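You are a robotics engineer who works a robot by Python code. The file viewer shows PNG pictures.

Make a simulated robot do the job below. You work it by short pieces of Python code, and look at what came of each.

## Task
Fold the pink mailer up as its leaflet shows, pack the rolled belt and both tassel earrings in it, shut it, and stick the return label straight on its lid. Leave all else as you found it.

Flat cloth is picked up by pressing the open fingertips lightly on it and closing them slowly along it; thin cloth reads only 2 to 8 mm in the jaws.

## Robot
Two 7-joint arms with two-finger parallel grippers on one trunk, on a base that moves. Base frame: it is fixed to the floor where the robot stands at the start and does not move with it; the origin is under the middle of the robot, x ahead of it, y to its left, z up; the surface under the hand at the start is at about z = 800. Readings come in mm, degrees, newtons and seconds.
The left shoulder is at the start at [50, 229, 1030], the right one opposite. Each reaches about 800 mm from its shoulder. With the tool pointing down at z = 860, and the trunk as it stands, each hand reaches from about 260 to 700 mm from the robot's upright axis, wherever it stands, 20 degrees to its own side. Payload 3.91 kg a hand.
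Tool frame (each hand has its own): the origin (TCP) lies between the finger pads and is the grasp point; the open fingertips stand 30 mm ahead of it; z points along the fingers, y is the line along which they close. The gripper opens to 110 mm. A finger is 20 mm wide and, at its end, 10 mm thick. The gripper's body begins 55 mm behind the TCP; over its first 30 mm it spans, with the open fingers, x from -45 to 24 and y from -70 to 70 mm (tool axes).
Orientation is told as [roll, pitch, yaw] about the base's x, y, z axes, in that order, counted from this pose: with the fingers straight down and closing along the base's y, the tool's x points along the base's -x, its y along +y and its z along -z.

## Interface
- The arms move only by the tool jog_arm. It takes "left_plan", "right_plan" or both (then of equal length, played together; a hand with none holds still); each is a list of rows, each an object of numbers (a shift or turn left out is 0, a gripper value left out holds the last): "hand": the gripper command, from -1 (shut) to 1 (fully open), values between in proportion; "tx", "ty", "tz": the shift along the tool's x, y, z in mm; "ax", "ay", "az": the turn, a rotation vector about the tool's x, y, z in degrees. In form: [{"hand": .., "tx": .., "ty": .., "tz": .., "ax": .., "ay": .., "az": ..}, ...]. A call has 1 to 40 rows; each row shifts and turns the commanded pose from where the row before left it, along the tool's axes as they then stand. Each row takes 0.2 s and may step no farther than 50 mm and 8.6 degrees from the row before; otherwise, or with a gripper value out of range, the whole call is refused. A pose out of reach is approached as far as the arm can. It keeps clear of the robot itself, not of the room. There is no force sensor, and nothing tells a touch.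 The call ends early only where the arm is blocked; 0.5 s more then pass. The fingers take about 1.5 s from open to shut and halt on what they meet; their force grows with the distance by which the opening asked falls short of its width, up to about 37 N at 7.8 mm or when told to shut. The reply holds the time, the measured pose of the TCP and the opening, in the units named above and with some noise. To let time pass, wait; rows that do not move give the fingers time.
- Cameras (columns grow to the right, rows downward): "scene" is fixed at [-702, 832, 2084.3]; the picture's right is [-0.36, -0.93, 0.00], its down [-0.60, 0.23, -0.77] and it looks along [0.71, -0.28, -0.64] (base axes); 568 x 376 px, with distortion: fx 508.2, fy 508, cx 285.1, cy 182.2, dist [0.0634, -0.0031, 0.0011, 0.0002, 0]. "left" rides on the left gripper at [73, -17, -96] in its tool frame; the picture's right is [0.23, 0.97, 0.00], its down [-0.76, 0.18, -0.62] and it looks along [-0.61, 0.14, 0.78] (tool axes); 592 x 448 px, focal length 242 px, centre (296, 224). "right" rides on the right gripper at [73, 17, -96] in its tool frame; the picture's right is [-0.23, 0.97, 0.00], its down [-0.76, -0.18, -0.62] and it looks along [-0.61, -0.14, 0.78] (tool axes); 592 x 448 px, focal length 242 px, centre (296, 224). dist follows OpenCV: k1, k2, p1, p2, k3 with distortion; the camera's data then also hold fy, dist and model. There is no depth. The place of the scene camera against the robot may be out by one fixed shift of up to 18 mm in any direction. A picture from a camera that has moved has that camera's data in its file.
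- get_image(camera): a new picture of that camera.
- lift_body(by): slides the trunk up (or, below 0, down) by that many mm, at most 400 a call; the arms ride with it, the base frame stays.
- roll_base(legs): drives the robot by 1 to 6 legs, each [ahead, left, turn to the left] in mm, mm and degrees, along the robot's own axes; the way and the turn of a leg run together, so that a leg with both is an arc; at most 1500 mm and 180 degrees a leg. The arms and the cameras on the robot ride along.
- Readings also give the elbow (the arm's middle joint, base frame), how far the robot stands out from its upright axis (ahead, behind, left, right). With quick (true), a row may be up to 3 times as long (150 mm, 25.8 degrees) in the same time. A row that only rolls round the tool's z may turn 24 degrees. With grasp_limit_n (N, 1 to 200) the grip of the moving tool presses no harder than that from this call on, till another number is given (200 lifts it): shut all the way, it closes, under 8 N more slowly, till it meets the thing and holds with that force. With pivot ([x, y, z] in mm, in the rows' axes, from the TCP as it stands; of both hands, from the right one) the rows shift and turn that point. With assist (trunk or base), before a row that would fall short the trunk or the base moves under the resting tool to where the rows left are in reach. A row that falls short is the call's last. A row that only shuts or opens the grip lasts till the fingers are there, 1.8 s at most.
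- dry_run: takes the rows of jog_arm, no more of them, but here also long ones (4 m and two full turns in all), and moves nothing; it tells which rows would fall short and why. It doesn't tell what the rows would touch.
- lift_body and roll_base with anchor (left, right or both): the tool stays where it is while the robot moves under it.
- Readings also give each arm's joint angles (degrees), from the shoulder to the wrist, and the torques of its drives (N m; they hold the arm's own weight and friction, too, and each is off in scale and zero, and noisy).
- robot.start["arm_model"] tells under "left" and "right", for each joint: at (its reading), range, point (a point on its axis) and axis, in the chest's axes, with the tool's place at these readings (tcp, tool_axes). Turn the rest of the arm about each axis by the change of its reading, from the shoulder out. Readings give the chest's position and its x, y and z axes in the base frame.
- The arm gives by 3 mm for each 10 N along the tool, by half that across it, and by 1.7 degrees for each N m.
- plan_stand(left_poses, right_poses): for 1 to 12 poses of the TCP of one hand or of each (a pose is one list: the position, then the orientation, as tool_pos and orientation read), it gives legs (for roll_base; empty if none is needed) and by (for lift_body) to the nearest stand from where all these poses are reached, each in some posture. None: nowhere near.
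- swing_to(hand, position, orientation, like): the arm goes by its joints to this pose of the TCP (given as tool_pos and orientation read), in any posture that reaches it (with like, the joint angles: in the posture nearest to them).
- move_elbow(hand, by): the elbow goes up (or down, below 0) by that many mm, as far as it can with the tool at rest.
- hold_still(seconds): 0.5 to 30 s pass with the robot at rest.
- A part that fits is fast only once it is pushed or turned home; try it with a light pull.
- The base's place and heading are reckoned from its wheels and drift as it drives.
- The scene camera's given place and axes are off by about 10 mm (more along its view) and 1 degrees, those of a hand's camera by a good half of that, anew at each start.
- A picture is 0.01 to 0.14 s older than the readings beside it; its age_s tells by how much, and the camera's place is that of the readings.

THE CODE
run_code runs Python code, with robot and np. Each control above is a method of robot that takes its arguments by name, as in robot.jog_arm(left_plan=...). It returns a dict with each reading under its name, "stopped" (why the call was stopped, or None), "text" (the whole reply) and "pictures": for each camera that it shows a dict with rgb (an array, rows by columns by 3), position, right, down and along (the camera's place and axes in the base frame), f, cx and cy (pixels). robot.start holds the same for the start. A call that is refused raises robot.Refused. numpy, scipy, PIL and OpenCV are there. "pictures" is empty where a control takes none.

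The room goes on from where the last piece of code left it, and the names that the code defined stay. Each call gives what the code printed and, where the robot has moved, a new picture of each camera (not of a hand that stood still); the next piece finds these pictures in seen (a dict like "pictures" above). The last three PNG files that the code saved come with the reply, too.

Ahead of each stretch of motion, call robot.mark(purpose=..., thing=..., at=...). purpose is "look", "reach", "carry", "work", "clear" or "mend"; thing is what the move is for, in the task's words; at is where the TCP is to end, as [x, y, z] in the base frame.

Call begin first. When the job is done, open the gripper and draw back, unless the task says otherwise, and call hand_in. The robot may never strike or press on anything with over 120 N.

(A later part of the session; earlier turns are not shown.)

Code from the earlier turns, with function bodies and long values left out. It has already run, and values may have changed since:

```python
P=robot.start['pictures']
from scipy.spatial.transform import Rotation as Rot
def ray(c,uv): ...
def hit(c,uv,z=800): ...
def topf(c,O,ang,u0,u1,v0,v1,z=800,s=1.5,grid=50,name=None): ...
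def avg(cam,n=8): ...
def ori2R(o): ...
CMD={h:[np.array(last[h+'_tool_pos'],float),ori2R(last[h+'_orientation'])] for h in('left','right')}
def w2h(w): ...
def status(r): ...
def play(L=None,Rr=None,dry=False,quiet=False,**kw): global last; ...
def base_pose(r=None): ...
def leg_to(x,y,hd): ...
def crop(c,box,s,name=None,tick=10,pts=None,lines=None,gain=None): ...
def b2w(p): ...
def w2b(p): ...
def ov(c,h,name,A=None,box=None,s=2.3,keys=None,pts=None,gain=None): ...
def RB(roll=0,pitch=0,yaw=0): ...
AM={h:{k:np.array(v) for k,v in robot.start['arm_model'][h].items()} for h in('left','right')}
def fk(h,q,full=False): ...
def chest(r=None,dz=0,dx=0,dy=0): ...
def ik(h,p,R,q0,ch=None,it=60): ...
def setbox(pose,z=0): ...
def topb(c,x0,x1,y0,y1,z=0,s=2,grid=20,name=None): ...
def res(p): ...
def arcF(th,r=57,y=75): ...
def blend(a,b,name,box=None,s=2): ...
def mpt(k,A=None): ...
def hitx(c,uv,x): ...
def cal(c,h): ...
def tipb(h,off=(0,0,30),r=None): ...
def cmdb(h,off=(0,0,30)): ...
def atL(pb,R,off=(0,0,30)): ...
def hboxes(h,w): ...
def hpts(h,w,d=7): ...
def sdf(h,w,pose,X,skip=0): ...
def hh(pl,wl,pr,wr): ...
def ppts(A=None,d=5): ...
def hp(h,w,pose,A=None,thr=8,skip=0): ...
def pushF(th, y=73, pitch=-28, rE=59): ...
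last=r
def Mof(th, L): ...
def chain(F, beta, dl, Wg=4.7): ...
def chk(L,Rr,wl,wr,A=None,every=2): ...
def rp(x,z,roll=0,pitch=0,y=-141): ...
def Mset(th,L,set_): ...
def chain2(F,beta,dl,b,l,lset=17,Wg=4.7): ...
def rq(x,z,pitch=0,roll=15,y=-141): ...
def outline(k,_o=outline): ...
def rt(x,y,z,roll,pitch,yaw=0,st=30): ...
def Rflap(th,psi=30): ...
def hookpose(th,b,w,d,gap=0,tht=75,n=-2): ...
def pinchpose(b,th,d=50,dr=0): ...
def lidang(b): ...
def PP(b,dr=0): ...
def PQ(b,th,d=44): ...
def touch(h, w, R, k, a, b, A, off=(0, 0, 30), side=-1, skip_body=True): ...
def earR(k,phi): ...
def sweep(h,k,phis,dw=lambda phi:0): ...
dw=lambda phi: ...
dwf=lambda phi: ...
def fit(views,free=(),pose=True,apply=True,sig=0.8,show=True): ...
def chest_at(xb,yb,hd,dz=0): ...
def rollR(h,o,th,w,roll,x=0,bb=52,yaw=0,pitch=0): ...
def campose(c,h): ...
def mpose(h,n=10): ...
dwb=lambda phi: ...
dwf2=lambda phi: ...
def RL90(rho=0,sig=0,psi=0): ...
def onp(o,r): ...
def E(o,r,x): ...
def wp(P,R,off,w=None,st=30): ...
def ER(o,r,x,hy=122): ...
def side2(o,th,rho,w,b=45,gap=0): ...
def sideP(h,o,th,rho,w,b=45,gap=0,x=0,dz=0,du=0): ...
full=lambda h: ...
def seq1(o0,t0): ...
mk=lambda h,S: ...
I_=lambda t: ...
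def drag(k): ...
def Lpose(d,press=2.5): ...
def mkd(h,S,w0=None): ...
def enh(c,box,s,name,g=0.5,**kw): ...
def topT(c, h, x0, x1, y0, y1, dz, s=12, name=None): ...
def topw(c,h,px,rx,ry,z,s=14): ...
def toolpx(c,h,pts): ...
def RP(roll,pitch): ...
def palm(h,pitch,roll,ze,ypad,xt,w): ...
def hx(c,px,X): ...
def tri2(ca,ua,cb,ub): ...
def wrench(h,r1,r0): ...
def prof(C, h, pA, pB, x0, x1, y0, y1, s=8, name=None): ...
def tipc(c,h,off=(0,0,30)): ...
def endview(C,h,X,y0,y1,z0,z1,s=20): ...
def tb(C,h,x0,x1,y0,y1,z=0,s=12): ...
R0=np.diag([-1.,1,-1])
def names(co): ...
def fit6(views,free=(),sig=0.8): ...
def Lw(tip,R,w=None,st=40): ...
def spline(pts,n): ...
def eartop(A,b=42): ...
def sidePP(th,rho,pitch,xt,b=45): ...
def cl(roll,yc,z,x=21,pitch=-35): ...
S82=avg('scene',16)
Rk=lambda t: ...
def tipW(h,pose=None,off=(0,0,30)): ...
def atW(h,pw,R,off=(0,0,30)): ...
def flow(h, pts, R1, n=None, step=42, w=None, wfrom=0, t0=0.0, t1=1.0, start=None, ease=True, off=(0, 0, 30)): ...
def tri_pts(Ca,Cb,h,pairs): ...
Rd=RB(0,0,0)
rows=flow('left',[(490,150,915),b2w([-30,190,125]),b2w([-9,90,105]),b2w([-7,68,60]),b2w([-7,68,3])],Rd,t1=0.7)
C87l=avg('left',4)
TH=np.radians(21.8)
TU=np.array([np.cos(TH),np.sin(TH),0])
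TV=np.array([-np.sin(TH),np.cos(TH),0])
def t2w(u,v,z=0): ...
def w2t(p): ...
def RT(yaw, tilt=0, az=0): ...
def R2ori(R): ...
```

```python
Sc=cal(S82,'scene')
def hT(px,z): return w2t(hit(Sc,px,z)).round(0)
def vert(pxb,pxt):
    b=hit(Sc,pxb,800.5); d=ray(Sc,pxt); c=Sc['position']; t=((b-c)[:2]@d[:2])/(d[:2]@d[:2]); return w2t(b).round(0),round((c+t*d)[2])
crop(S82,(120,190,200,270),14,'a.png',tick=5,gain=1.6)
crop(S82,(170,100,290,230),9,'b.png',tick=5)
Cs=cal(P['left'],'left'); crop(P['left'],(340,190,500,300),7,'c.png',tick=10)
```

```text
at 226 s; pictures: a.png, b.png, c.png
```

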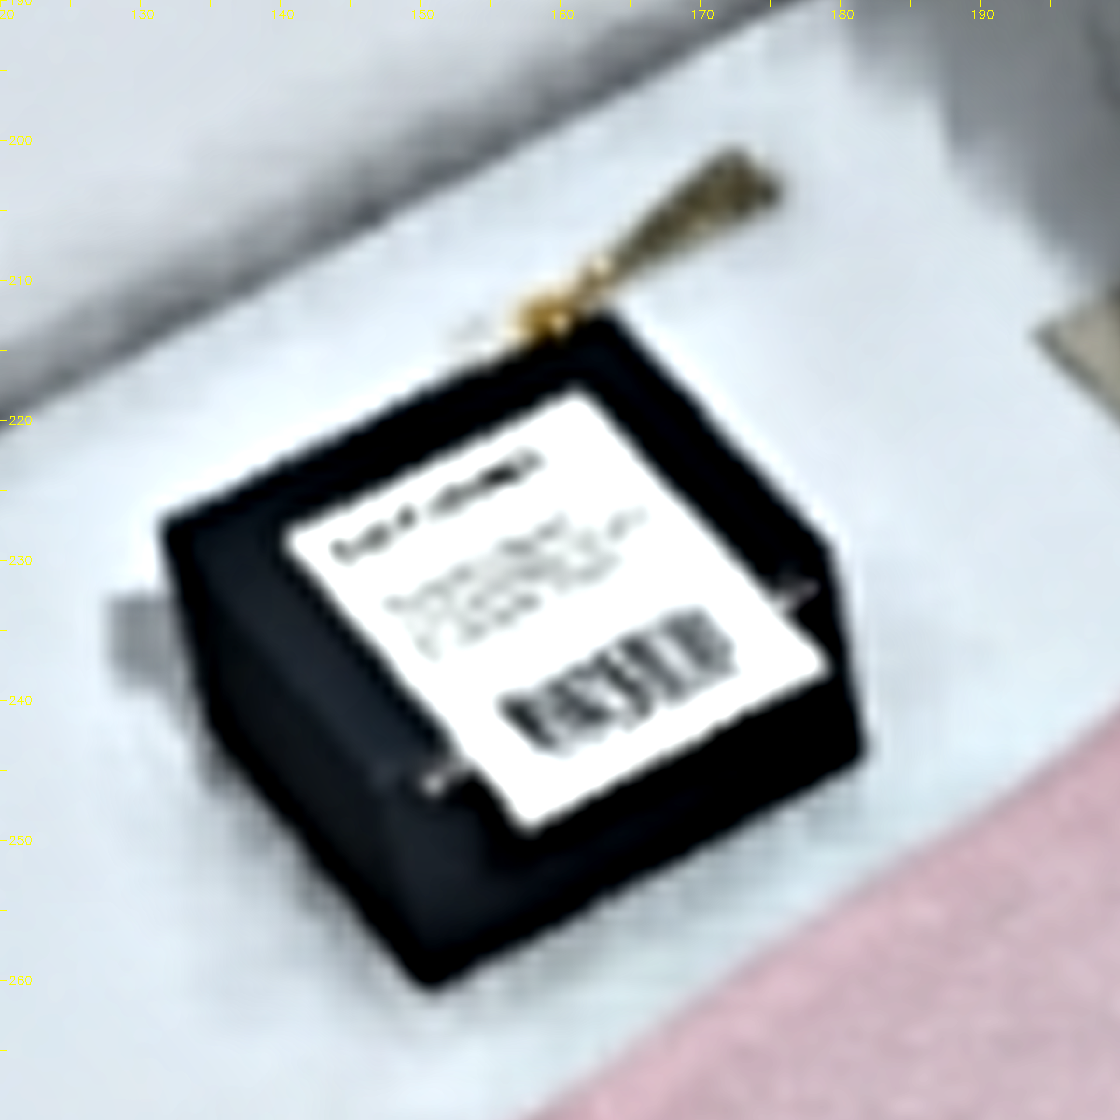

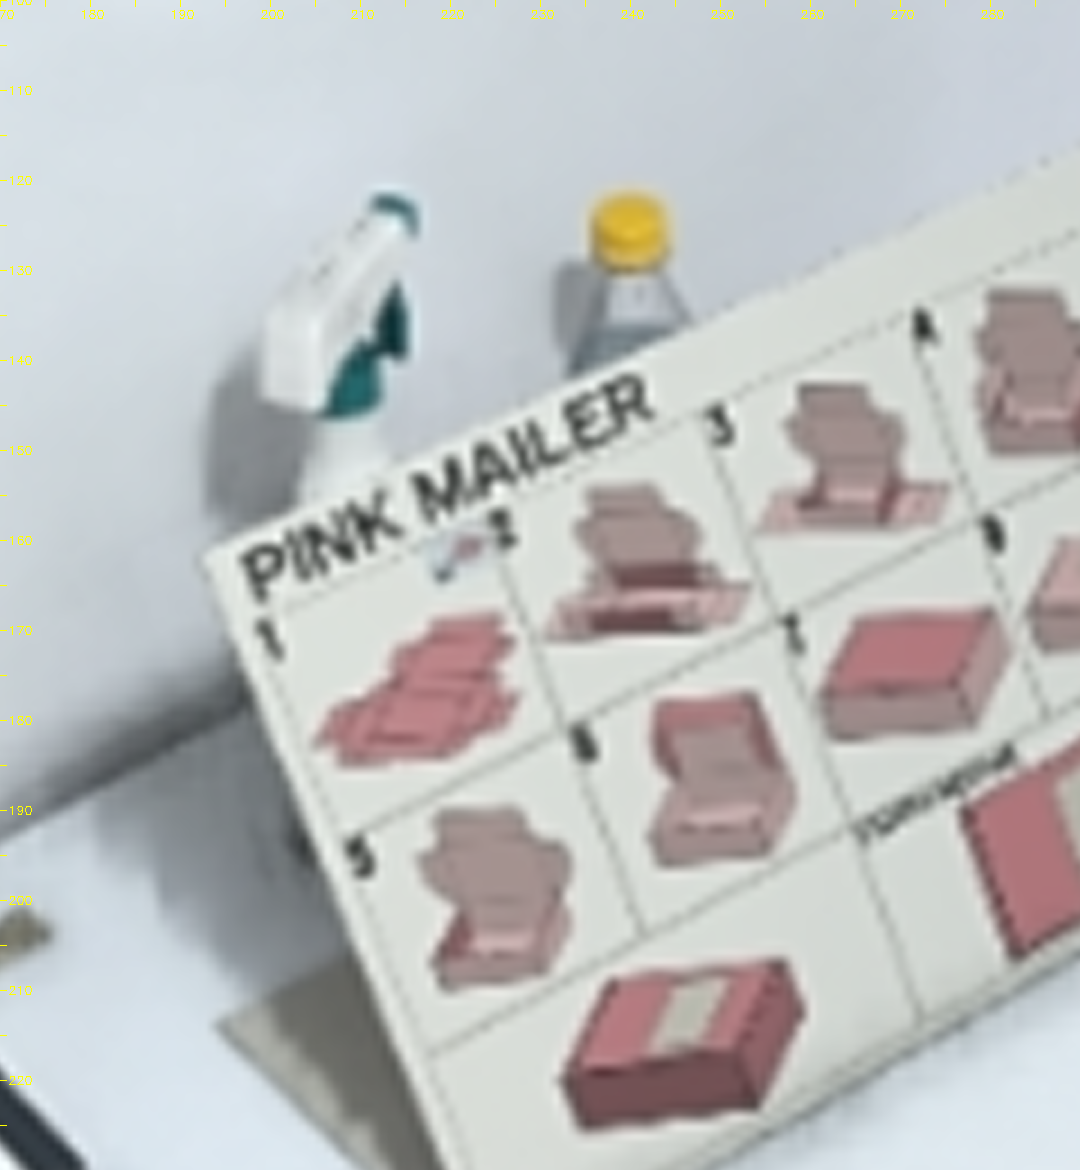

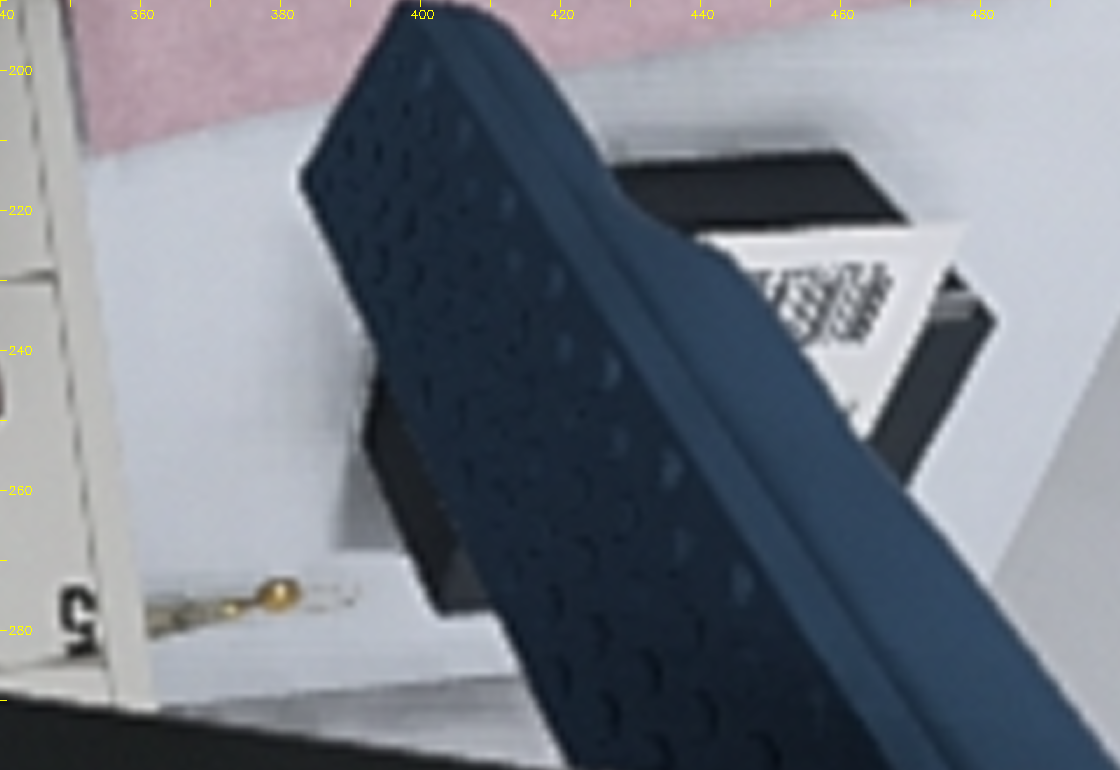

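```python
print('disp FL',vert((150.7,260.7),(147,246)),'FR',vert((181.7,243.5),(179.3,229)),'BL',vert((135,242),(131.5,227.5)))
print('tops',[hT(p_,862) for p_ in((147,246),(179.3,229),(131.5,227.5),(163.5,212))])
print('label',[hT(p_,862) for p_ in((157.7,249.3),(179.2,237.5),(140,228.5),(161,217.5))])
print('L cam: disp',w2t(hit(Cs,(460.5,211.5),800.5)).round(0),w2t(hit(Cs,(392,252),800.5)).round(0),[w2t(hit(Cs,p_,862)).round(0) for p_ in((482,235.5),(403,278),(478,221.5))])
print('ear2 scene',hT((174,202.3),804),hT((159,212.7),804),'Lcam',w2t(hit(Cs,(379.7,275),804)).round(0),w2t(hit(Cs,(362,278.5),804)).round(0))
print('back edge',hT((120,220),800.5),hT((178,190),800.5),w2t(hit(Cs,(365,291),800.5)).round(0),w2t(hit(Cs,(413,286.5),800.5)).round(0))
print('leaflet TL',hT((192.3,162),1062),'BL',hT((225,243),800.5),'plate',hT((194,214),802),'bottle foot',hT((203,194),800.5),'spray top',hT((204,135),1030),hT((204,135),1070))
def chestT(u,v,hd,z): return t2w(u,v,z),Rot.from_euler('z',21.8+hd,degrees=True).as_matrix()
```

```text
disp FL (array([750., 584., 800.]), 871) FR (array([744., 467., 800.]), 870) BL (array([858., 578., 800.]), 870)
tops [array([758., 581., 862.]), array([752., 463., 862.]), array([866., 574., 862.]), array([857., 456., 862.])]
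label [array([723., 564., 862.]), array([719., 485., 862.]), array([842., 556., 862.]), array([840., 477., 862.])]
L cam: disp [759. 577. 800.] [855. 453. 800.] [array([769., 585., 862.]), array([871., 459., 862.]), array([734., 568., 862.])]
ear2 scene [933. 372. 804.] [923. 442. 804.] Lcam [929. 429. 804.] [936. 387. 804.]
back edge [988. 561. 800.] [984. 320. 800.] [995. 396. 800.] [995. 519. 800.]
leaflet TL [ 794.  353. 1062.] BL [646. 359. 800.] plate [833. 354. 802.] bottle foot [901. 265. 800.] spray top [ 931.  210. 1030.] [ 882.  241. 1070.]
at 226 s; pictures: none, as the robot has not moved
```

```python
def segd(P_,a,b):
    t=np.clip((P_-a)@(b-a)/((b-a)@(b-a)),0,1); return np.linalg.norm(P_-(a+t*(b-a)))
LEAF=[t2w(646+148*t,359-6*t,800+262*t) for t in np.linspace(0,1,12)]
def armpts(h,q,ch):
    pp,RR,pts,axs=fk(h,q,True); return pts@ch[1].T+ch[0],ch[1]@pp+ch[0]
def leafclear(h,q,ch):
    pts,tcp=armpts(h,q,ch); return min(min(segd(L_,pts[1],pts[3]),segd(L_,pts[3],pts[4]),segd(L_,pts[4],pts[5]),segd(L_,pts[5],pts[6]),segd(L_,pts[6],tcp)) for L_ in LEAF)
def RT2(yaw,tu,tv):
    return Rot.from_rotvec(np.radians(tv)*np.cross([0,0,-1],TV)).as_matrix()@RT(yaw,tu,7.5)
for u_,v_,hd,zc in((92,480,-60,1148),(92,480,-60,1060),(92,440,-70,1100),(92,500,-70,1100),(96,520,-75,1080),(96,470,-60,1100)):
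  for tu,tv in((7,0),(7,-12),(12,-12)):
    ch=chestT(u_,v_,hd,zc); Rq=RT2(-82.5,tu,tv); pq=atW('left',t2w(931,399,802),Rq)
    q,e,el=ik('left',pq,Rq,[100,90,-110,40,95,-80,-40],ch,100); pts,_=armpts('left',q,ch)
    print((u_,v_,hd,zc),(tu,tv),q.round().astype(int),'e%.1f'%e,'elbow',w2t(pts[3]).round(0),'wrist',w2t(pts[5]).round(0),'leaf %.0f'%leafclear('left',q,ch))
```

```text
(92, 480, -60, 1148) (7, 0) [ 74  52 -99  16 105 -69 -59] e15.8 elbow [ 615.  497. 1089.] wrist [ 892.  403. 1016.] leaf 87
(92, 480, -60, 1148) (7, -12) [ 69  54 -74  12  98 -68 -68] e3.2 elbow [ 615.  508. 1080.] wrist [ 902.  444. 1015.] leaf 121
(92, 480, -60, 1148) (12, -12) [ 66  63 -79  32  98 -60 -55] e0.0 elbow [ 620.  558. 1087.] wrist [ 886.  440. 1012.] leaf 126
(92, 480, -60, 1060) (7, 0) [ 84  52 -85  14  86 -80 -61] e0.1 elbow [ 619.  489. 1039.] wrist [ 905.  398. 1019.] leaf 88
(92, 480, -60, 1060) (7, -12) [ 80  63 -81  29  95 -75 -58] e0.0 elbow [ 625.  551. 1036.] wrist [ 905.  443. 1015.] leaf 135
(92, 480, -60, 1060) (12, -12) [ 79  70 -84  42  92 -69 -49] e0.0 elbow [ 623.  584. 1039.] wrist [ 886.  440. 1012.] leaf 132
(92, 440, -70, 1100) (7, 0) [ 70  80 -85  37  96 -72 -55] e0.0 elbow [ 632.  510. 1076.] wrist [ 905.  398. 1019.] leaf 93
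(92, 440, -70, 1100) (7, -12) [ 64  85 -83  40 112 -66 -62] e0.0 elbow [ 627.  537. 1082.] wrist [ 905.  443. 1015.] leaf 129
(92, 440, -70, 1100) (12, -12) [ 67  90 -89  50 108 -58 -55] e0.0 elbow [ 622.  560. 1092.] wrist [ 886.  440. 1012.] leaf 126
(92, 500, -70, 1100) (7, 0) [ 73  70 -84  28  92 -75 -54] e0.0 elbow [ 633.  517. 1066.] wrist [ 905.  398. 1019.] leaf 96
(92, 500, -70, 1100) (7, -12) [ 67  78 -80  35 105 -68 -57] e0.0 elbow [ 632.  558. 1070.] wrist [ 905.  443. 1015.] leaf 135
(92, 500, -70, 1100) (12, -12) [ 68  83 -84  47 102 -61 -49] e0.0 elbow [ 630.  583. 1079.] wrist [ 886.  440. 1012.] leaf 130
(96, 520, -75, 1080) (7, 0) [ 75  79 -85  36  92 -76 -51] e0.0 elbow [ 640.  534. 1060.] wrist [ 905.  398. 1019.] leaf 101
(96, 520, -75, 1080) (7, -12) [ 70  86 -85  41 107 -68 -54] e0.0 elbow [ 638.  571. 1067.] wrist [ 905.  443. 1015.] leaf 138
(96, 520, -75, 1080) (12, -12) [ 72  90 -89  51 102 -62 -47] e0.0 elbow [ 635.  593. 1074.] wrist [ 886.  440. 1012.] leaf 132
(96, 470, -60, 1100) (7, 0) [ 78  55 -84  19  88 -76 -58] e0.0 elbow [ 624.  498. 1060.] wrist [ 905.  398. 1019.] leaf 90
(96, 470, -60, 1100) (7, -12) [ 73  64 -80  30  98 -70 -59] e0.0 elbow [ 627.  550. 1059.] wrist [ 905.  443. 1015.] leaf 134
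(96, 470, -60, 1100) (12, -12) [ 73  70 -83  43  95 -64 -50] e0.0 elbow [ 626.  581. 1065.] wrist [ 886.  440. 1012.] leaf 130
at 226 s; pictures: none, as the robot has not moved
```

```python
pq=atL([-7,68,1],Rd)
robot.mark(purpose='clear',thing='first tassel earring: let go in the mailer',at=atL([-22,90,160],Rd).tolist())
rows=[(pq,Rd,None),(pq,Rd,w2h(34))]+flow('left',[b2w([-8,68,60]),b2w([-12,72,110]),b2w([-22,90,160])],Rd,start=(pq,Rd))
r85=play(rows,None)
C88l=avg('left',4); ov(C88l,'left','a.png')
Bw=t2w(92,480); lg=leg_to(Bw[0],Bw[1],10.5); print(Bw,lg,w2t(tipW('left')),w2t(tipW('right')),last['stands out'])
```

```text
left pos [ 628.9 -181.1  995.6] ori [0.0, 0.0, 9.2] w 33.7 | err [ 1.4 -0.2  4. ] [ 0.   0.  -0.2] q [106, 33, -104, 102, 102, -82, 66]
right pos [ 589.4 -517.6 1005.5] ori [0.2, -9.9, 7.0] w 61.5 | err [0.2 1.5 2.6] [ 0.  -0.1  0. ] q [124, 58, -118, 136, -86, 76, -102]
t 228.4 stopped None chest [210.8, -376.3, 1151.5]
[-92.83586499 479.83903777   0.        ] [-142.0518952926636, 896.4368576029129, 0.0] [ 515.07662423 -403.49171161  963.38559049] [ 359.28762676 -701.98591301  973.38559049] [492.0, 295.0, 446.0, 548.0]
at 228 s; pictures: scene, left, a.png
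```

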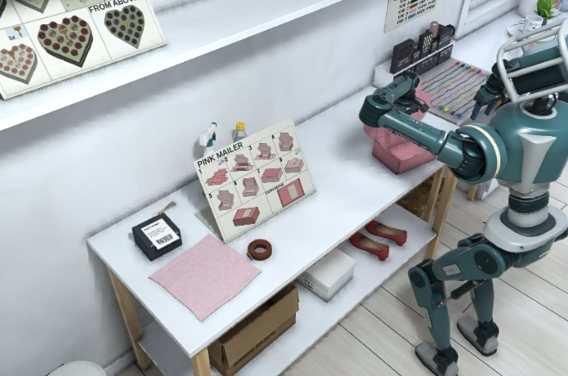

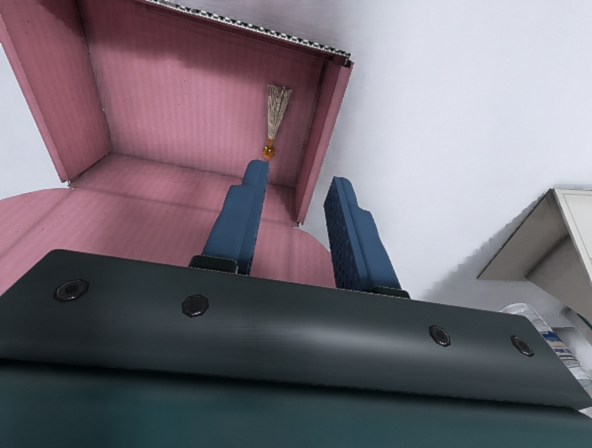

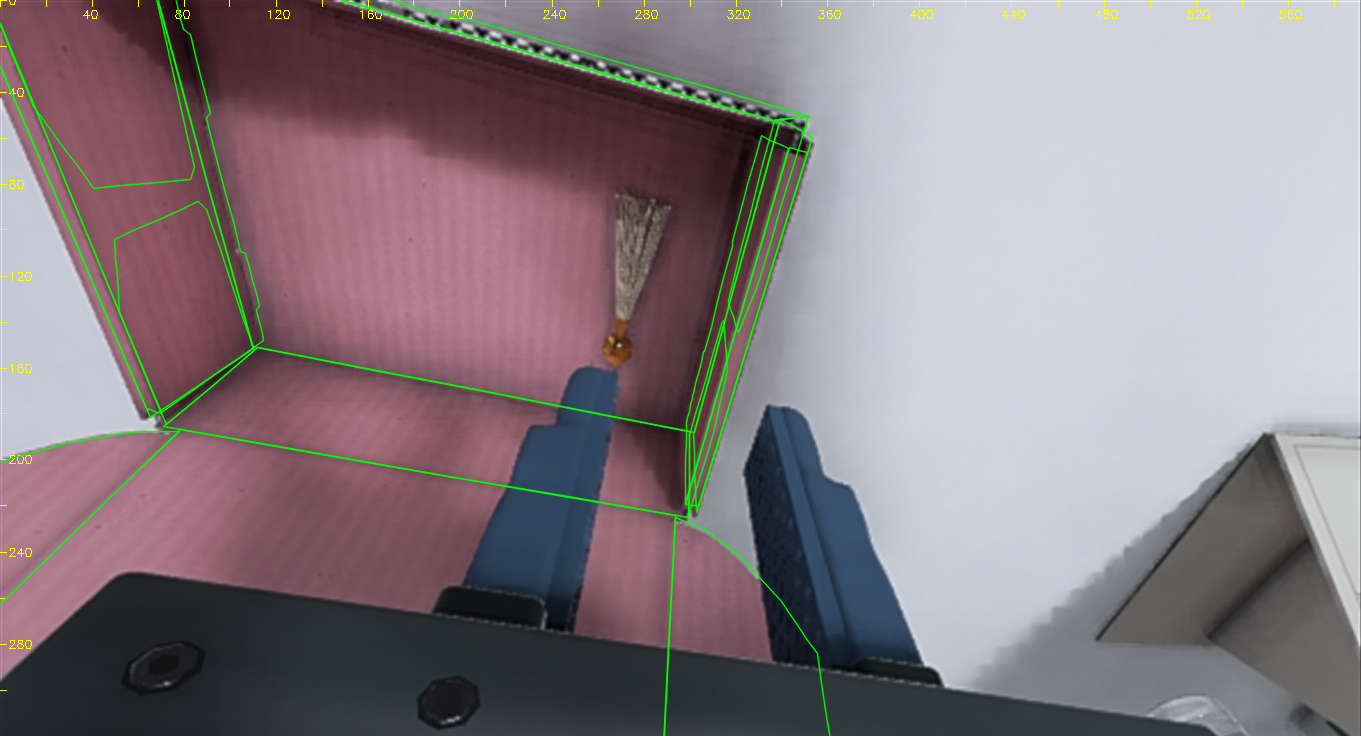

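```python
Bw=t2w(80,480); lg=leg_to(Bw[0],Bw[1],10.5)
def moved(r,b0):
    # carry the commanded poses along with the base
    global last
    b1=base_pose(r); Rz=Rot.from_euler('z',b1[2]-b0[2],degrees=True).as_matrix()
    for h in CMD: CMD[h]=[Rz@(CMD[h][0]-np.r_[b0[:2],0])+np.r_[b1[:2],0],Rz@CMD[h][1]]
    last=r
b0=base_pose()
robot.mark(purpose='reach',thing='rolled belt',at=(CMD['right'][0]+Bw-np.r_[b0[:2],0]).tolist())
r86=robot.roll_base(legs=[lg]); moved(r86,b0); status(r86); print(base_pose(),w2t(base_pose()[:2]))
C89l=avg('left',5); C89r=avg('right',5); S89=avg('scene',4)
topf(cal(C89r,'right'),[0,0],21.8,380,700,100,500,z=801,s=2.6,grid=20,name='a.png')
topf(cal(C89l,'left'),[0,0],21.8,380,1020,200,760,z=801,s=1.8,grid=20,name='b.png')
```

```text
left pos [306.  686.4 995.1] ori [0.0, -0.2, 9.9] w 33.7 | err [-2.7 -0.1  3.5] [ 0.  -0.2 -0.1] q [106, 33, -104, 102, 102, -82, 66]
right pos [ 271.1  348.7 1005.1] ori [0.2, -9.9, 7.7] w 61.5 | err [-2.8  0.7  2.2] [ 0.  -0.1  0.1] q [124, 58, -118, 136, -86, 76, -102]
t 236.7 stopped None chest [-109.2, 485.7, 1152.8]
[-106.6  487.4   11.1] [ 82.0280939  492.13180329   0.        ]
at 237 s; pictures: scene, right, left, a.png, b.png
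```

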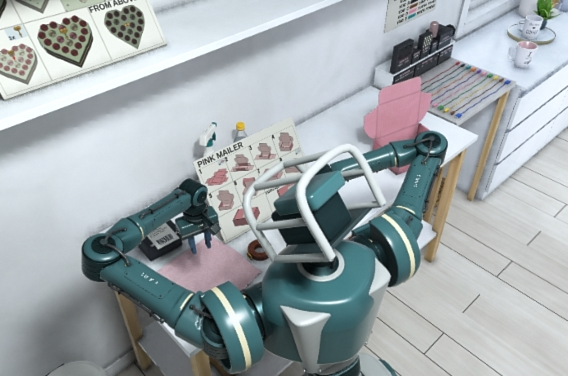

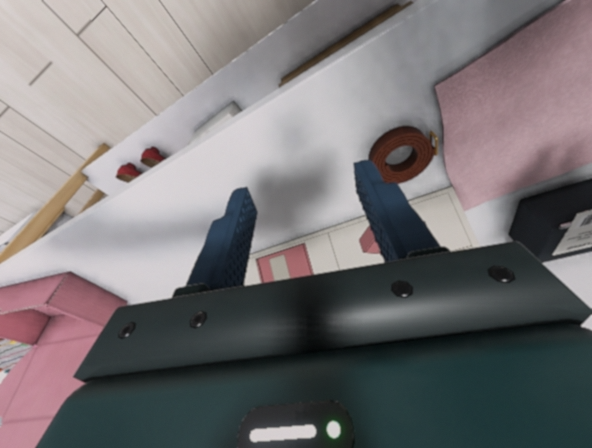

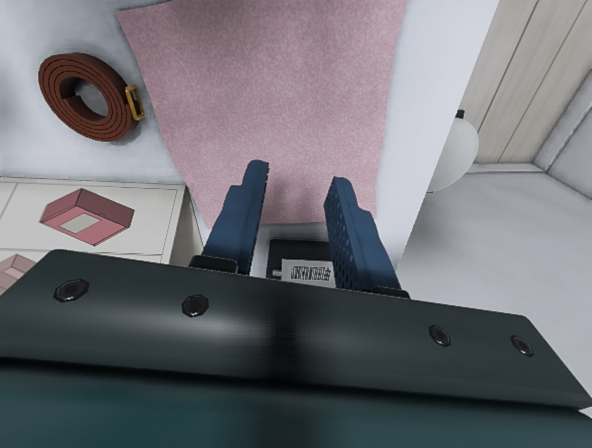

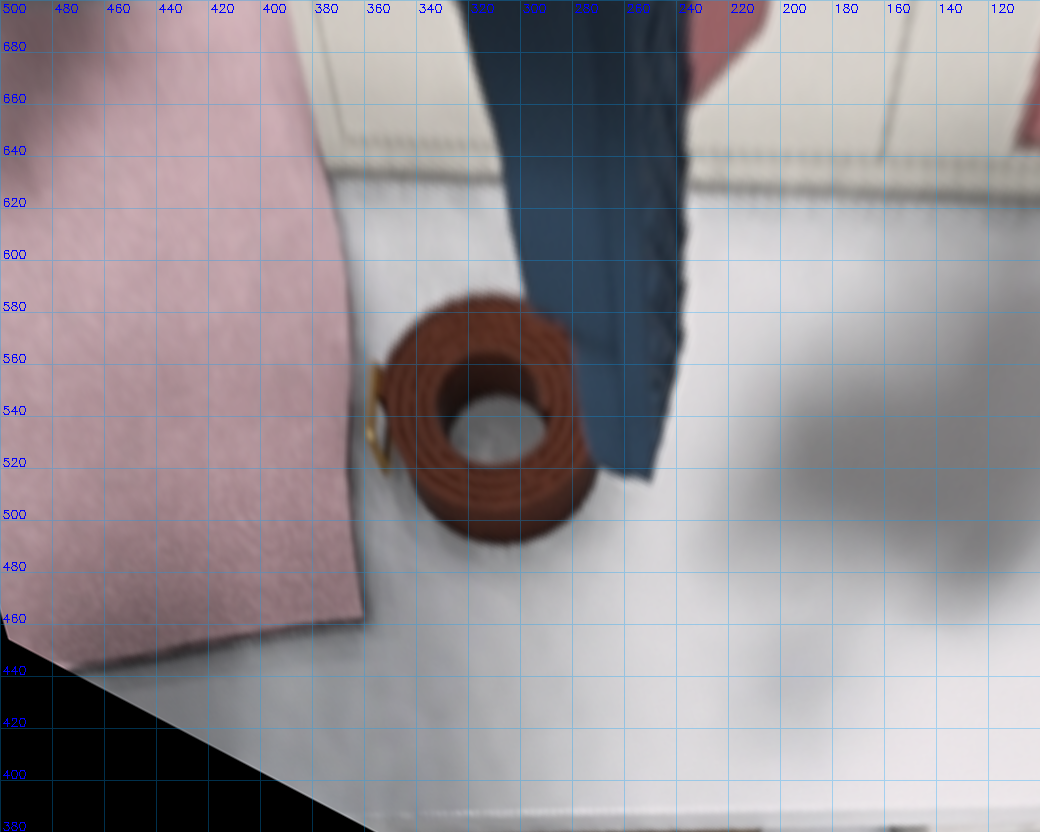

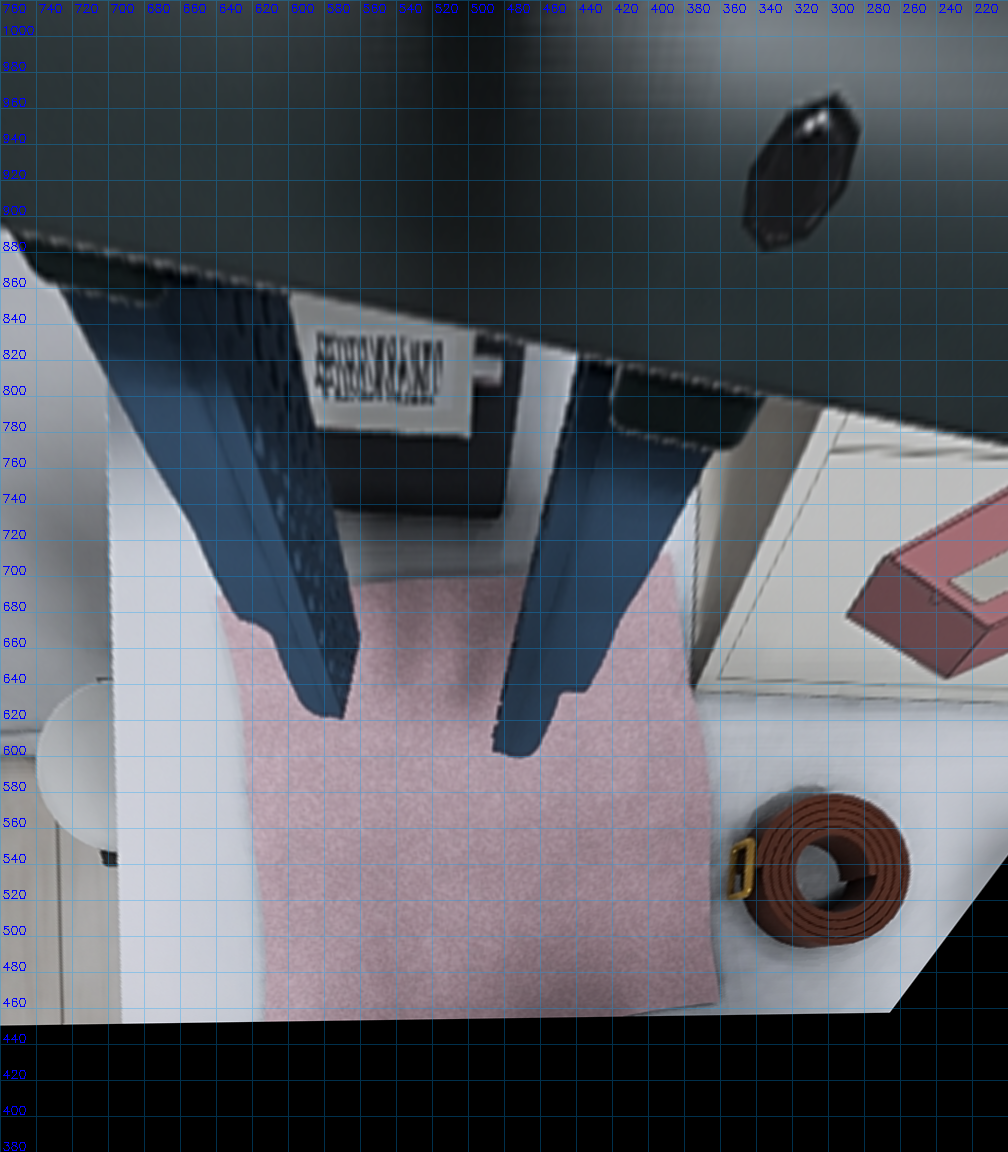

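```python
Rbelt=RT(-62); bc=t2w(532,309.5)
rows=flow('right',[t2w(490,282,925),bc+[0,0,860],bc+[0,0,804.5]],Rbelt,w=102,t1=0.75,step=36)
for q in rows: print(w2t(tipW('right',q[:2])).round(0))
play(None,rows,dry=True)
robot.mark(purpose='reach',thing='rolled belt',at=rows[-1][0].tolist())
r87=play(None,rows,grasp_limit_n=22)
C90r=avg('right',4)
topf(cal(C90r,'right'),[0,0],21.8,450,620,220,400,z=822,s=5,grid=20,name='a.png')
print(w2t(tipW('right',campose(C90r,'right'))))
```

```text
[402. 229. 969.]
[430. 245. 959.]
[457. 261. 947.]
[482. 277. 931.]
[504. 291. 911.]
[523. 303. 886.]
[533. 310. 855.]
[533. 310. 821.]
[532. 309. 804.]
right every row is in reach
left pos [306.  686.8 995.1] ori [0.0, -0.2, 9.9] w 33.7 | err [-2.7  0.3  3.5] [ 0.  -0.2 -0.1] q [106, 33, -104, 102, 102, -83, 66]
right pos [375.3 486.8 836.5] ori [0.1, -0.3, -40.0] w 101.4 | err [-3.7  1.9  2. ] [-0.1 -0.3  0.2] q [96, 21, -122, 89, -83, 61, -64]
t 239.1 stopped None chest [-108.8, 485.4, 1150.4]
[528.94251186 310.02293158 805.58908489]
at 239 s; pictures: scene, right, a.png
```

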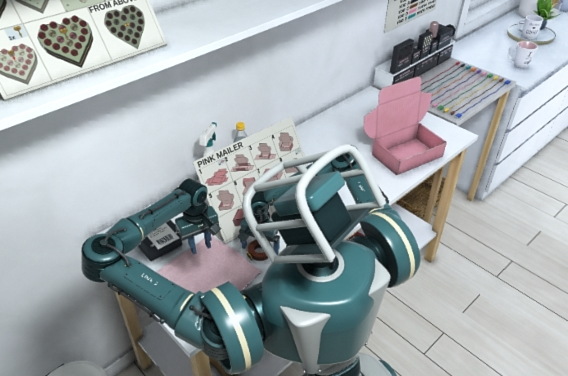

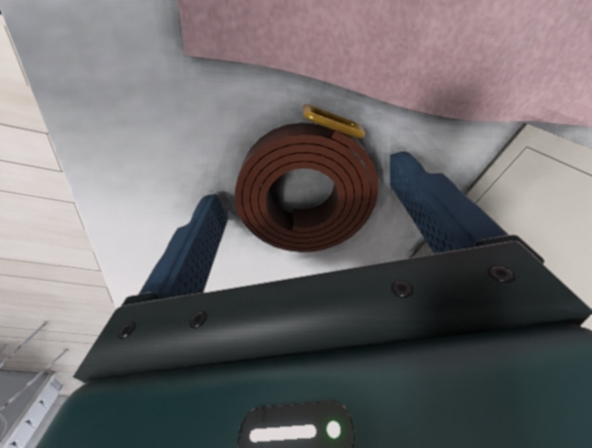

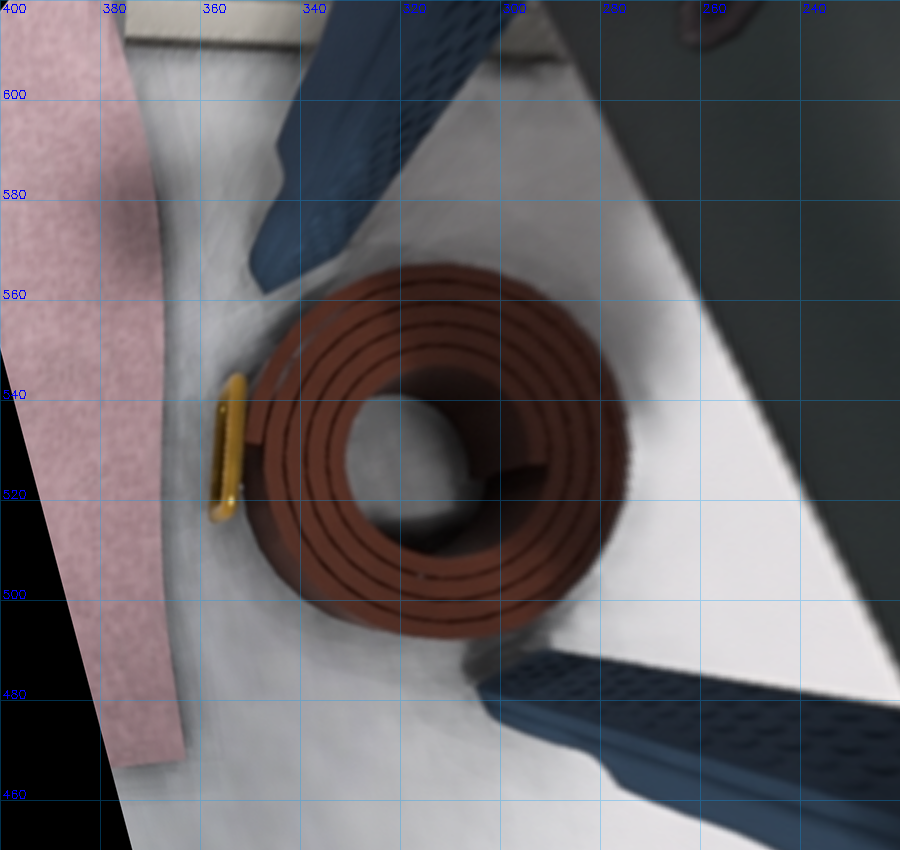

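```python
pq=atW('right',t2w(532,311,804),Rbelt)
robot.mark(purpose='reach',thing='rolled belt: grasp it',at=pq.tolist())
r88=play(None,[(pq,Rbelt,-1)],grasp_limit_n=22)
rows=flow('right',[t2w(529,310,850),t2w(490,290,910),t2w(420,255,935)],RT(-45),step=40,t0=0.2)
robot.mark(purpose='carry',thing='rolled belt',at=rows[-1][0].tolist())
r89=play(None,rows)
```

```text
left pos [306.  686.8 995. ] ori [0.0, -0.2, 9.9] w 33.7 | err [-2.7  0.3  3.4] [ 0.  -0.2 -0.1] q [106, 33, -104, 102, 102, -83, 66]
right pos [375.5 486.8 838.1] ori [0.1, -0.2, -40.1] w 80.5 | err [-3.   0.5  4.1] [-0.1 -0.2  0.1] q [96, 21, -122, 89, -83, 61, -64]
t 240.2 stopped None chest [-108.8, 485.4, 1150.4]
left pos [306.  686.8 995. ] ori [0.0, -0.2, 9.9] w 33.7 | err [-2.7  0.3  3.4] [ 0.  -0.2 -0.1] q [106, 33, -104, 102, 102, -82, 66]
right pos [294.  392.9 969.4] ori [0.2, 0.0, -23.0] w 80.5 | err [-1.3  0.2  4.4] [ 0.2 -0.1  0.2] q [115, 45, -118, 122, -80, 73, -75]
t 242.1 stopped None chest [-107.8, 485.1, 1150.9]
at 242 s; pictures: scene, right
```

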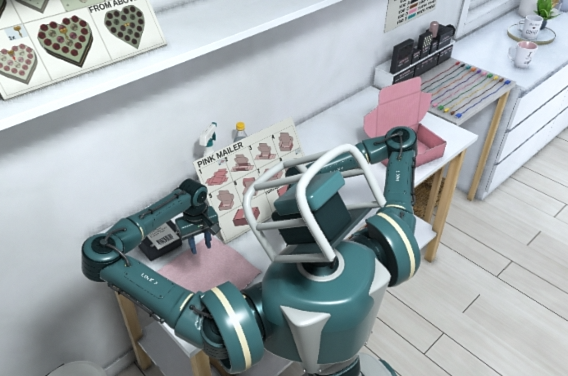

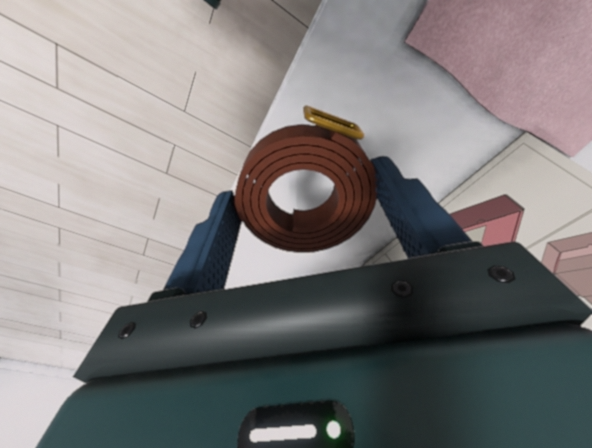

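```python
Re2=RT2(-82.5,7,-10)
rows=flow('left',[t2w(690,515,955)],Re2,w=36)
play(rows,None,dry=True)
robot.mark(purpose='reach',thing='second tassel earring',at=rows[-1][0].tolist())
r90=play(rows,None)
b0=base_pose(); lg=leg_to(*t2w(86,492)[:2],21.8-70); print(lg)
cl_=[CMD['left'][0].copy(),CMD['left'][1].copy()]
r91=robot.roll_base(legs=[lg],anchor='left'); moved(r91,b0); CMD['left']=cl_; status(r91); print(base_pose(),w2t(base_pose()[:2]),r91['stands out'])
C91l=avg('left',6)
topf(cal(C91l,'left'),[0,0],21.8,680,1040,240,620,z=804,s=3,grid=20,name='a.png')
print(w2t(tipW('left',campose(C91l,'left'))),w2t(tipW('left')))
```

```text
left every row is in reach
left pos [442.3 739.1 986.3] ori [5.5, -9.9, -60.9] w 35.7 | err [-1.4 -0.8  3.7] [-0.1  0.2 -0.3] q [97, 28, -98, 72, 98, -76, -28]
right pos [292.5 393.8 967.2] ori [0.1, 0.0, -23.1] w 80.3 | err [-2.8  1.1  2.2] [ 0.1 -0.   0.1] q [115, 45, -118, 122, -80, 73, -75]
t 244.3 stopped None chest [-107.7, 485.2, 1150.7]
[3.4214483778879834, 2.419959182794735, -59.300000000000004]
left pos [441.3 740.5 986.5] ori [5.7, -10.0, -60.7] w 35.7 | err [-2.4  0.6  3.9] [-0.1 -0.1 -0.1] q [107, 132, -91, 118, 85, -94, -27]
right pos [ 21.1  95.  967.4] ori [0.0, 0.1, -82.2] w 80.3 | err [ 2.2 -0.2  2.4] [0.1 0.  0. ] q [116, 44, -119, 122, -79, 72, -75]
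t 253.0 stopped None chest [-104.8, 486.3, 1152.1]
[-106.8  488.6  -47.9] [ 82.28803814 493.32025985   0.        ] [428.0, 295.0, 632.0, 503.0]
[687.40159132 515.67288123 959.64256402] [690. 515. 955.]
at 253 s; pictures: scene, right, left, a.png
```

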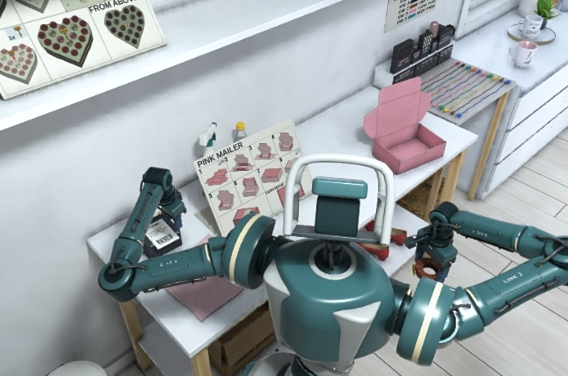

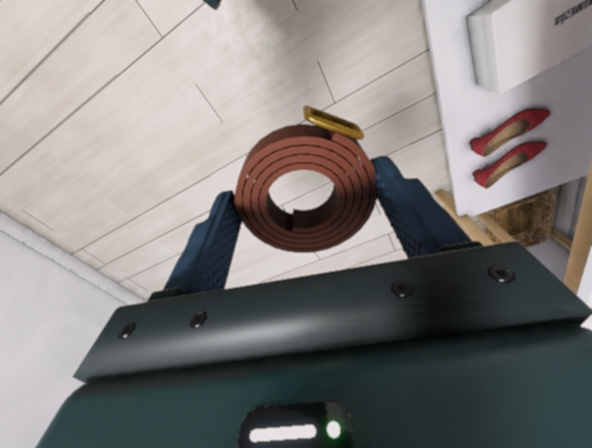

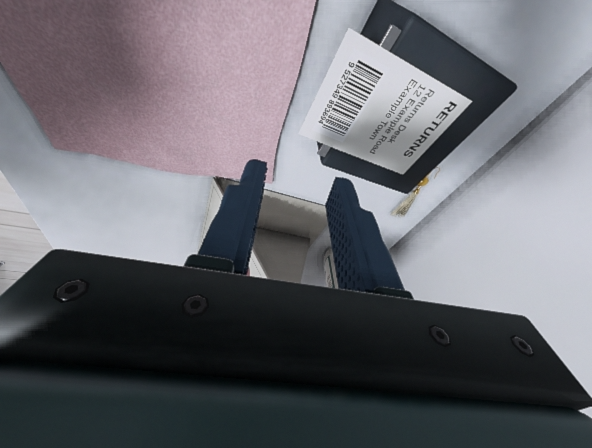

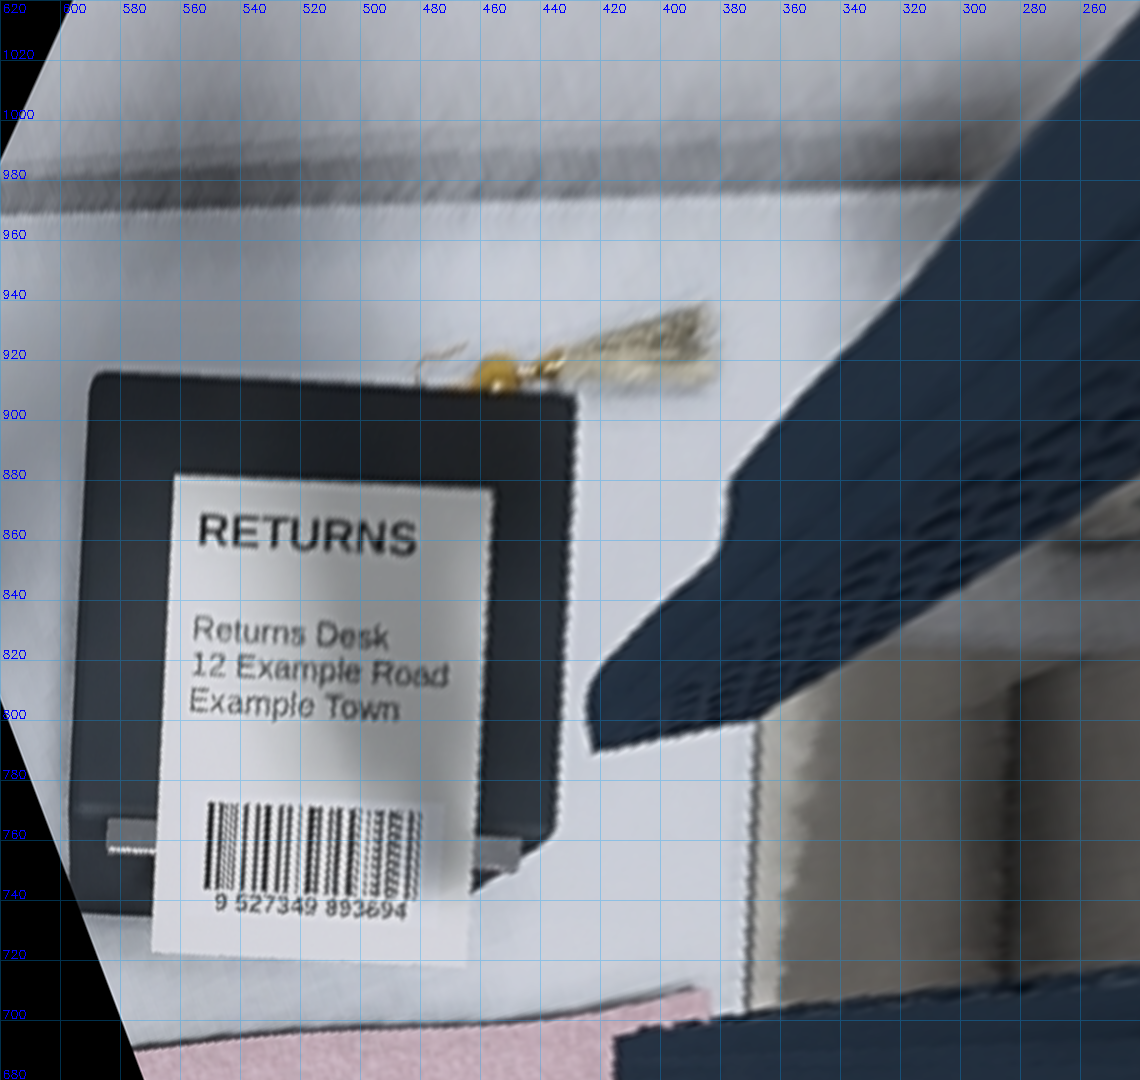

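```python
rows=flow('left',[t2w(800,482,945),t2w(893,428,910),t2w(919,413,848)],Re2,step=36)
rows_d=flow('left',[t2w(921,412,802)],Re2,n=3,ease=False,start=rows[-1][:2])
for q in rows: print(w2t(tipW('left',q[:2])).round(0), 'cam corner',w2t(tipW('left',q[:2],(97,-35,-85))).round(0))
play(rows+rows_d,None,dry=True)
q=np.array(last['left_joint angles'])
for w_ in rows+rows_d:
    q,e,el=ik('left',w_[0],w_[1],q); print(q.round().astype(int),round(e,1),round(leafclear('left',q,chest())))
```

```text
[706. 511. 954.] cam corner [ 645.  619. 1046.]
[739. 503. 951.] cam corner [ 678.  611. 1044.]
[770. 494. 948.] cam corner [ 709.  601. 1041.]
[801. 481. 945.] cam corner [ 740.  589. 1037.]
[831. 466. 941.] cam corner [ 770.  574. 1033.]
[859. 450. 933.] cam corner [ 798.  557. 1026.]
[884. 434. 919.] cam corner [ 823.  541. 1012.]
[903. 422. 894.] cam corner [842. 530. 987.]
[914. 415. 864.] cam corner [853. 523. 956.]
[919. 413. 848.] cam corner [858. 521. 941.]
left every row is in reach
[ 86 130 -86 114  92 -79 -28] 0.0 168
[ 81 125 -84 106  95 -75 -30] 0.0 156
[ 80 119 -84  98  95 -75 -33] 0.0 148
[ 79 114 -83  90  96 -75 -36] 0.0 142
[ 78 108 -82  81  96 -75 -39] 0.0 136
[ 77 101 -82  72  96 -75 -42] 0.0 129
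[ 76  94 -82  61  97 -74 -46] 0.0 128
[ 74  88 -83  52 100 -72 -50] 0.0 132
[ 67  83 -81  43 103 -68 -54] 0.0 134
[ 62  80 -76  39 103 -68 -57] 0.0 131
[ 58  78 -72  36 103 -66 -58] 0.0 130
[ 54  76 -68  33 103 -66 -59] 0.0 130
[ 50  74 -64  30 102 -65 -61] 0.0 131
at 253 s; pictures: scene
```

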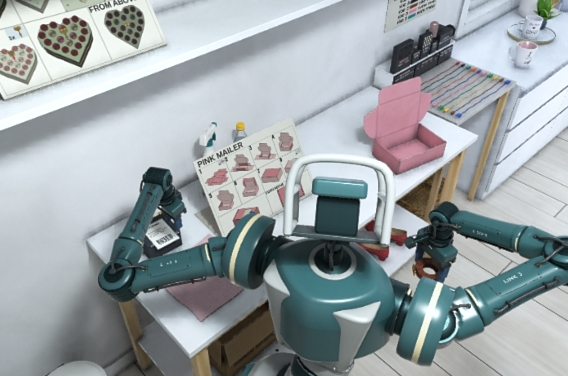

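```python
robot.mark(purpose='reach',thing='second tassel earring',at=rows_d[-1][0].tolist())
r92=play(rows,None)
C92l=avg('left',6)
topf(cal(C92l,'left'),[0,0],21.8,860,1000,340,500,z=804.5,s=6,grid=10,name='a.png')
print(w2t(tipW('left',campose(C92l,'left'))),w2t(tipW('left')))
```

```text
left pos [690.5 727.5 879.5] ori [5.7, -10.0, -60.7] w 35.7 | err [-3.7 -2.7  3.9] [-0.1 -0.1 -0.1] q [89, 81, -114, 41, 115, -63, -57]
right pos [ 21.3  95.1 967.2] ori [0.0, 0.1, -82.2] w 80.3 | err [ 2.4 -0.1  2.2] [0.1 0.  0. ] q [116, 44, -119, 122, -79, 72, -75]
t 255.4 stopped None chest [-105.7, 486.8, 1153.8]
[915.35236693 411.12663237 851.17697341] [919. 413. 848.]
at 255 s; pictures: scene, left, a.png
```

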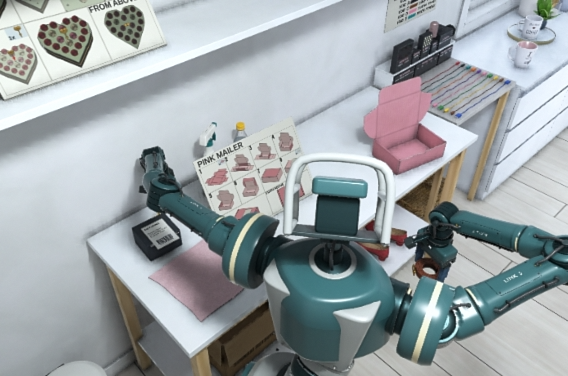

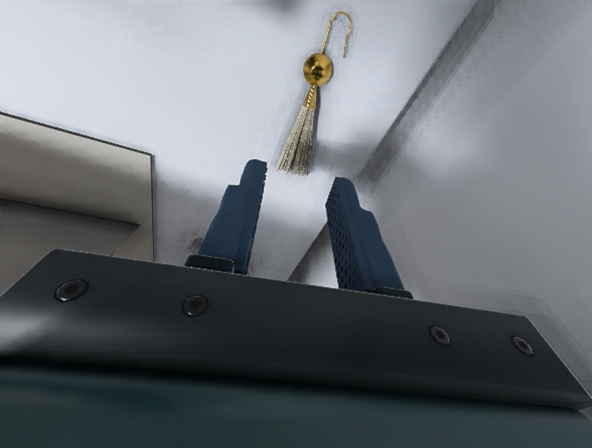

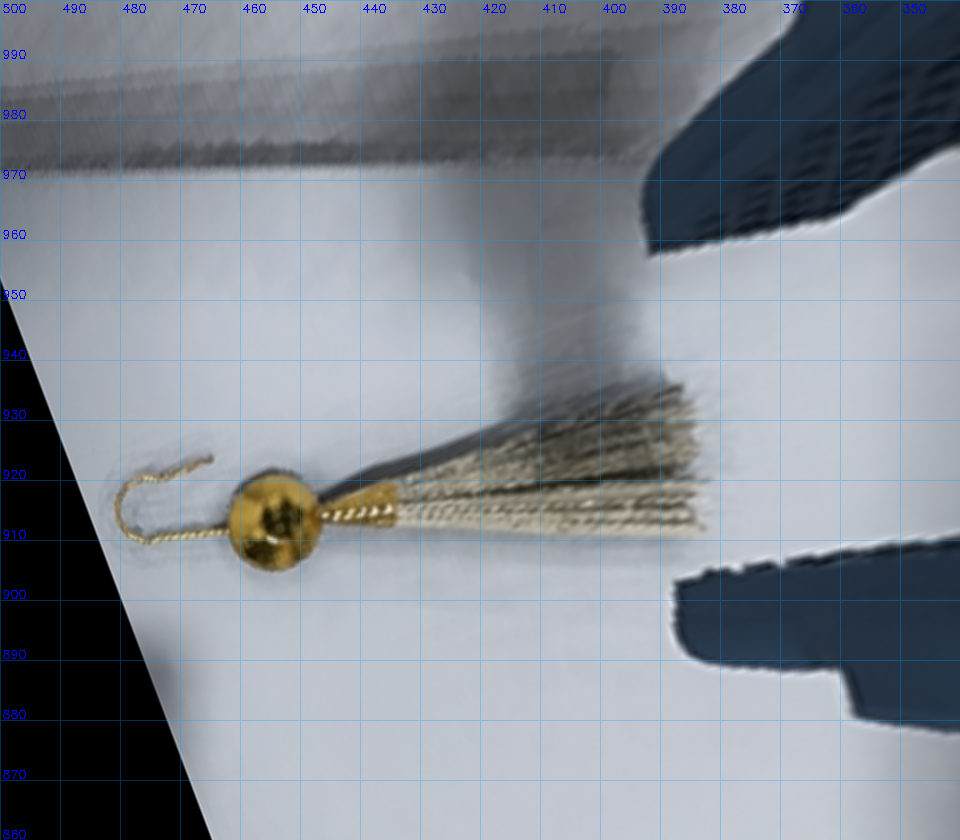

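```python
Re2=RT2(-81.5,7,-4)
rows=flow('left',[t2w(922.3,415,800)],Re2,n=3,ease=False,w=32)
play(rows,None,dry=True)
r93=play(rows,None,grasp_limit_n=10)
C93l=avg('left',4)
topf(cal(C93l,'left'),[0,0],21.8,860,1000,340,500,z=804.5,s=6,grid=10,name='a.png')
print(w2t(tipW('left',campose(C93l,'left'))),wrench('left',r93,r92))
```

```text
left every row is in reach
left pos [694.6 730.9 833.2] ori [6.4, -4.1, -59.7] w 33.0 | err [-3.1  0.5  5.3] [-0. -0. -0.] q [76, 72, -114, 29, 122, -62, -59]
right pos [ 20.8  94.8 967.3] ori [0.1, 0.1, -82.2] w 80.3 | err [ 1.9 -0.4  2.3] [ 0.1 -0.1 -0. ] q [116, 44, -119, 122, -79, 72, -75]
t 256.7 stopped None chest [-106.1, 486.7, 1153.8]
[918.63085938 414.12691123 803.61816886] (array([-14.5,   5.4,   3.5]), array([-0.78, -2.56, -0.08]))
at 257 s; pictures: scene, left, a.png
```

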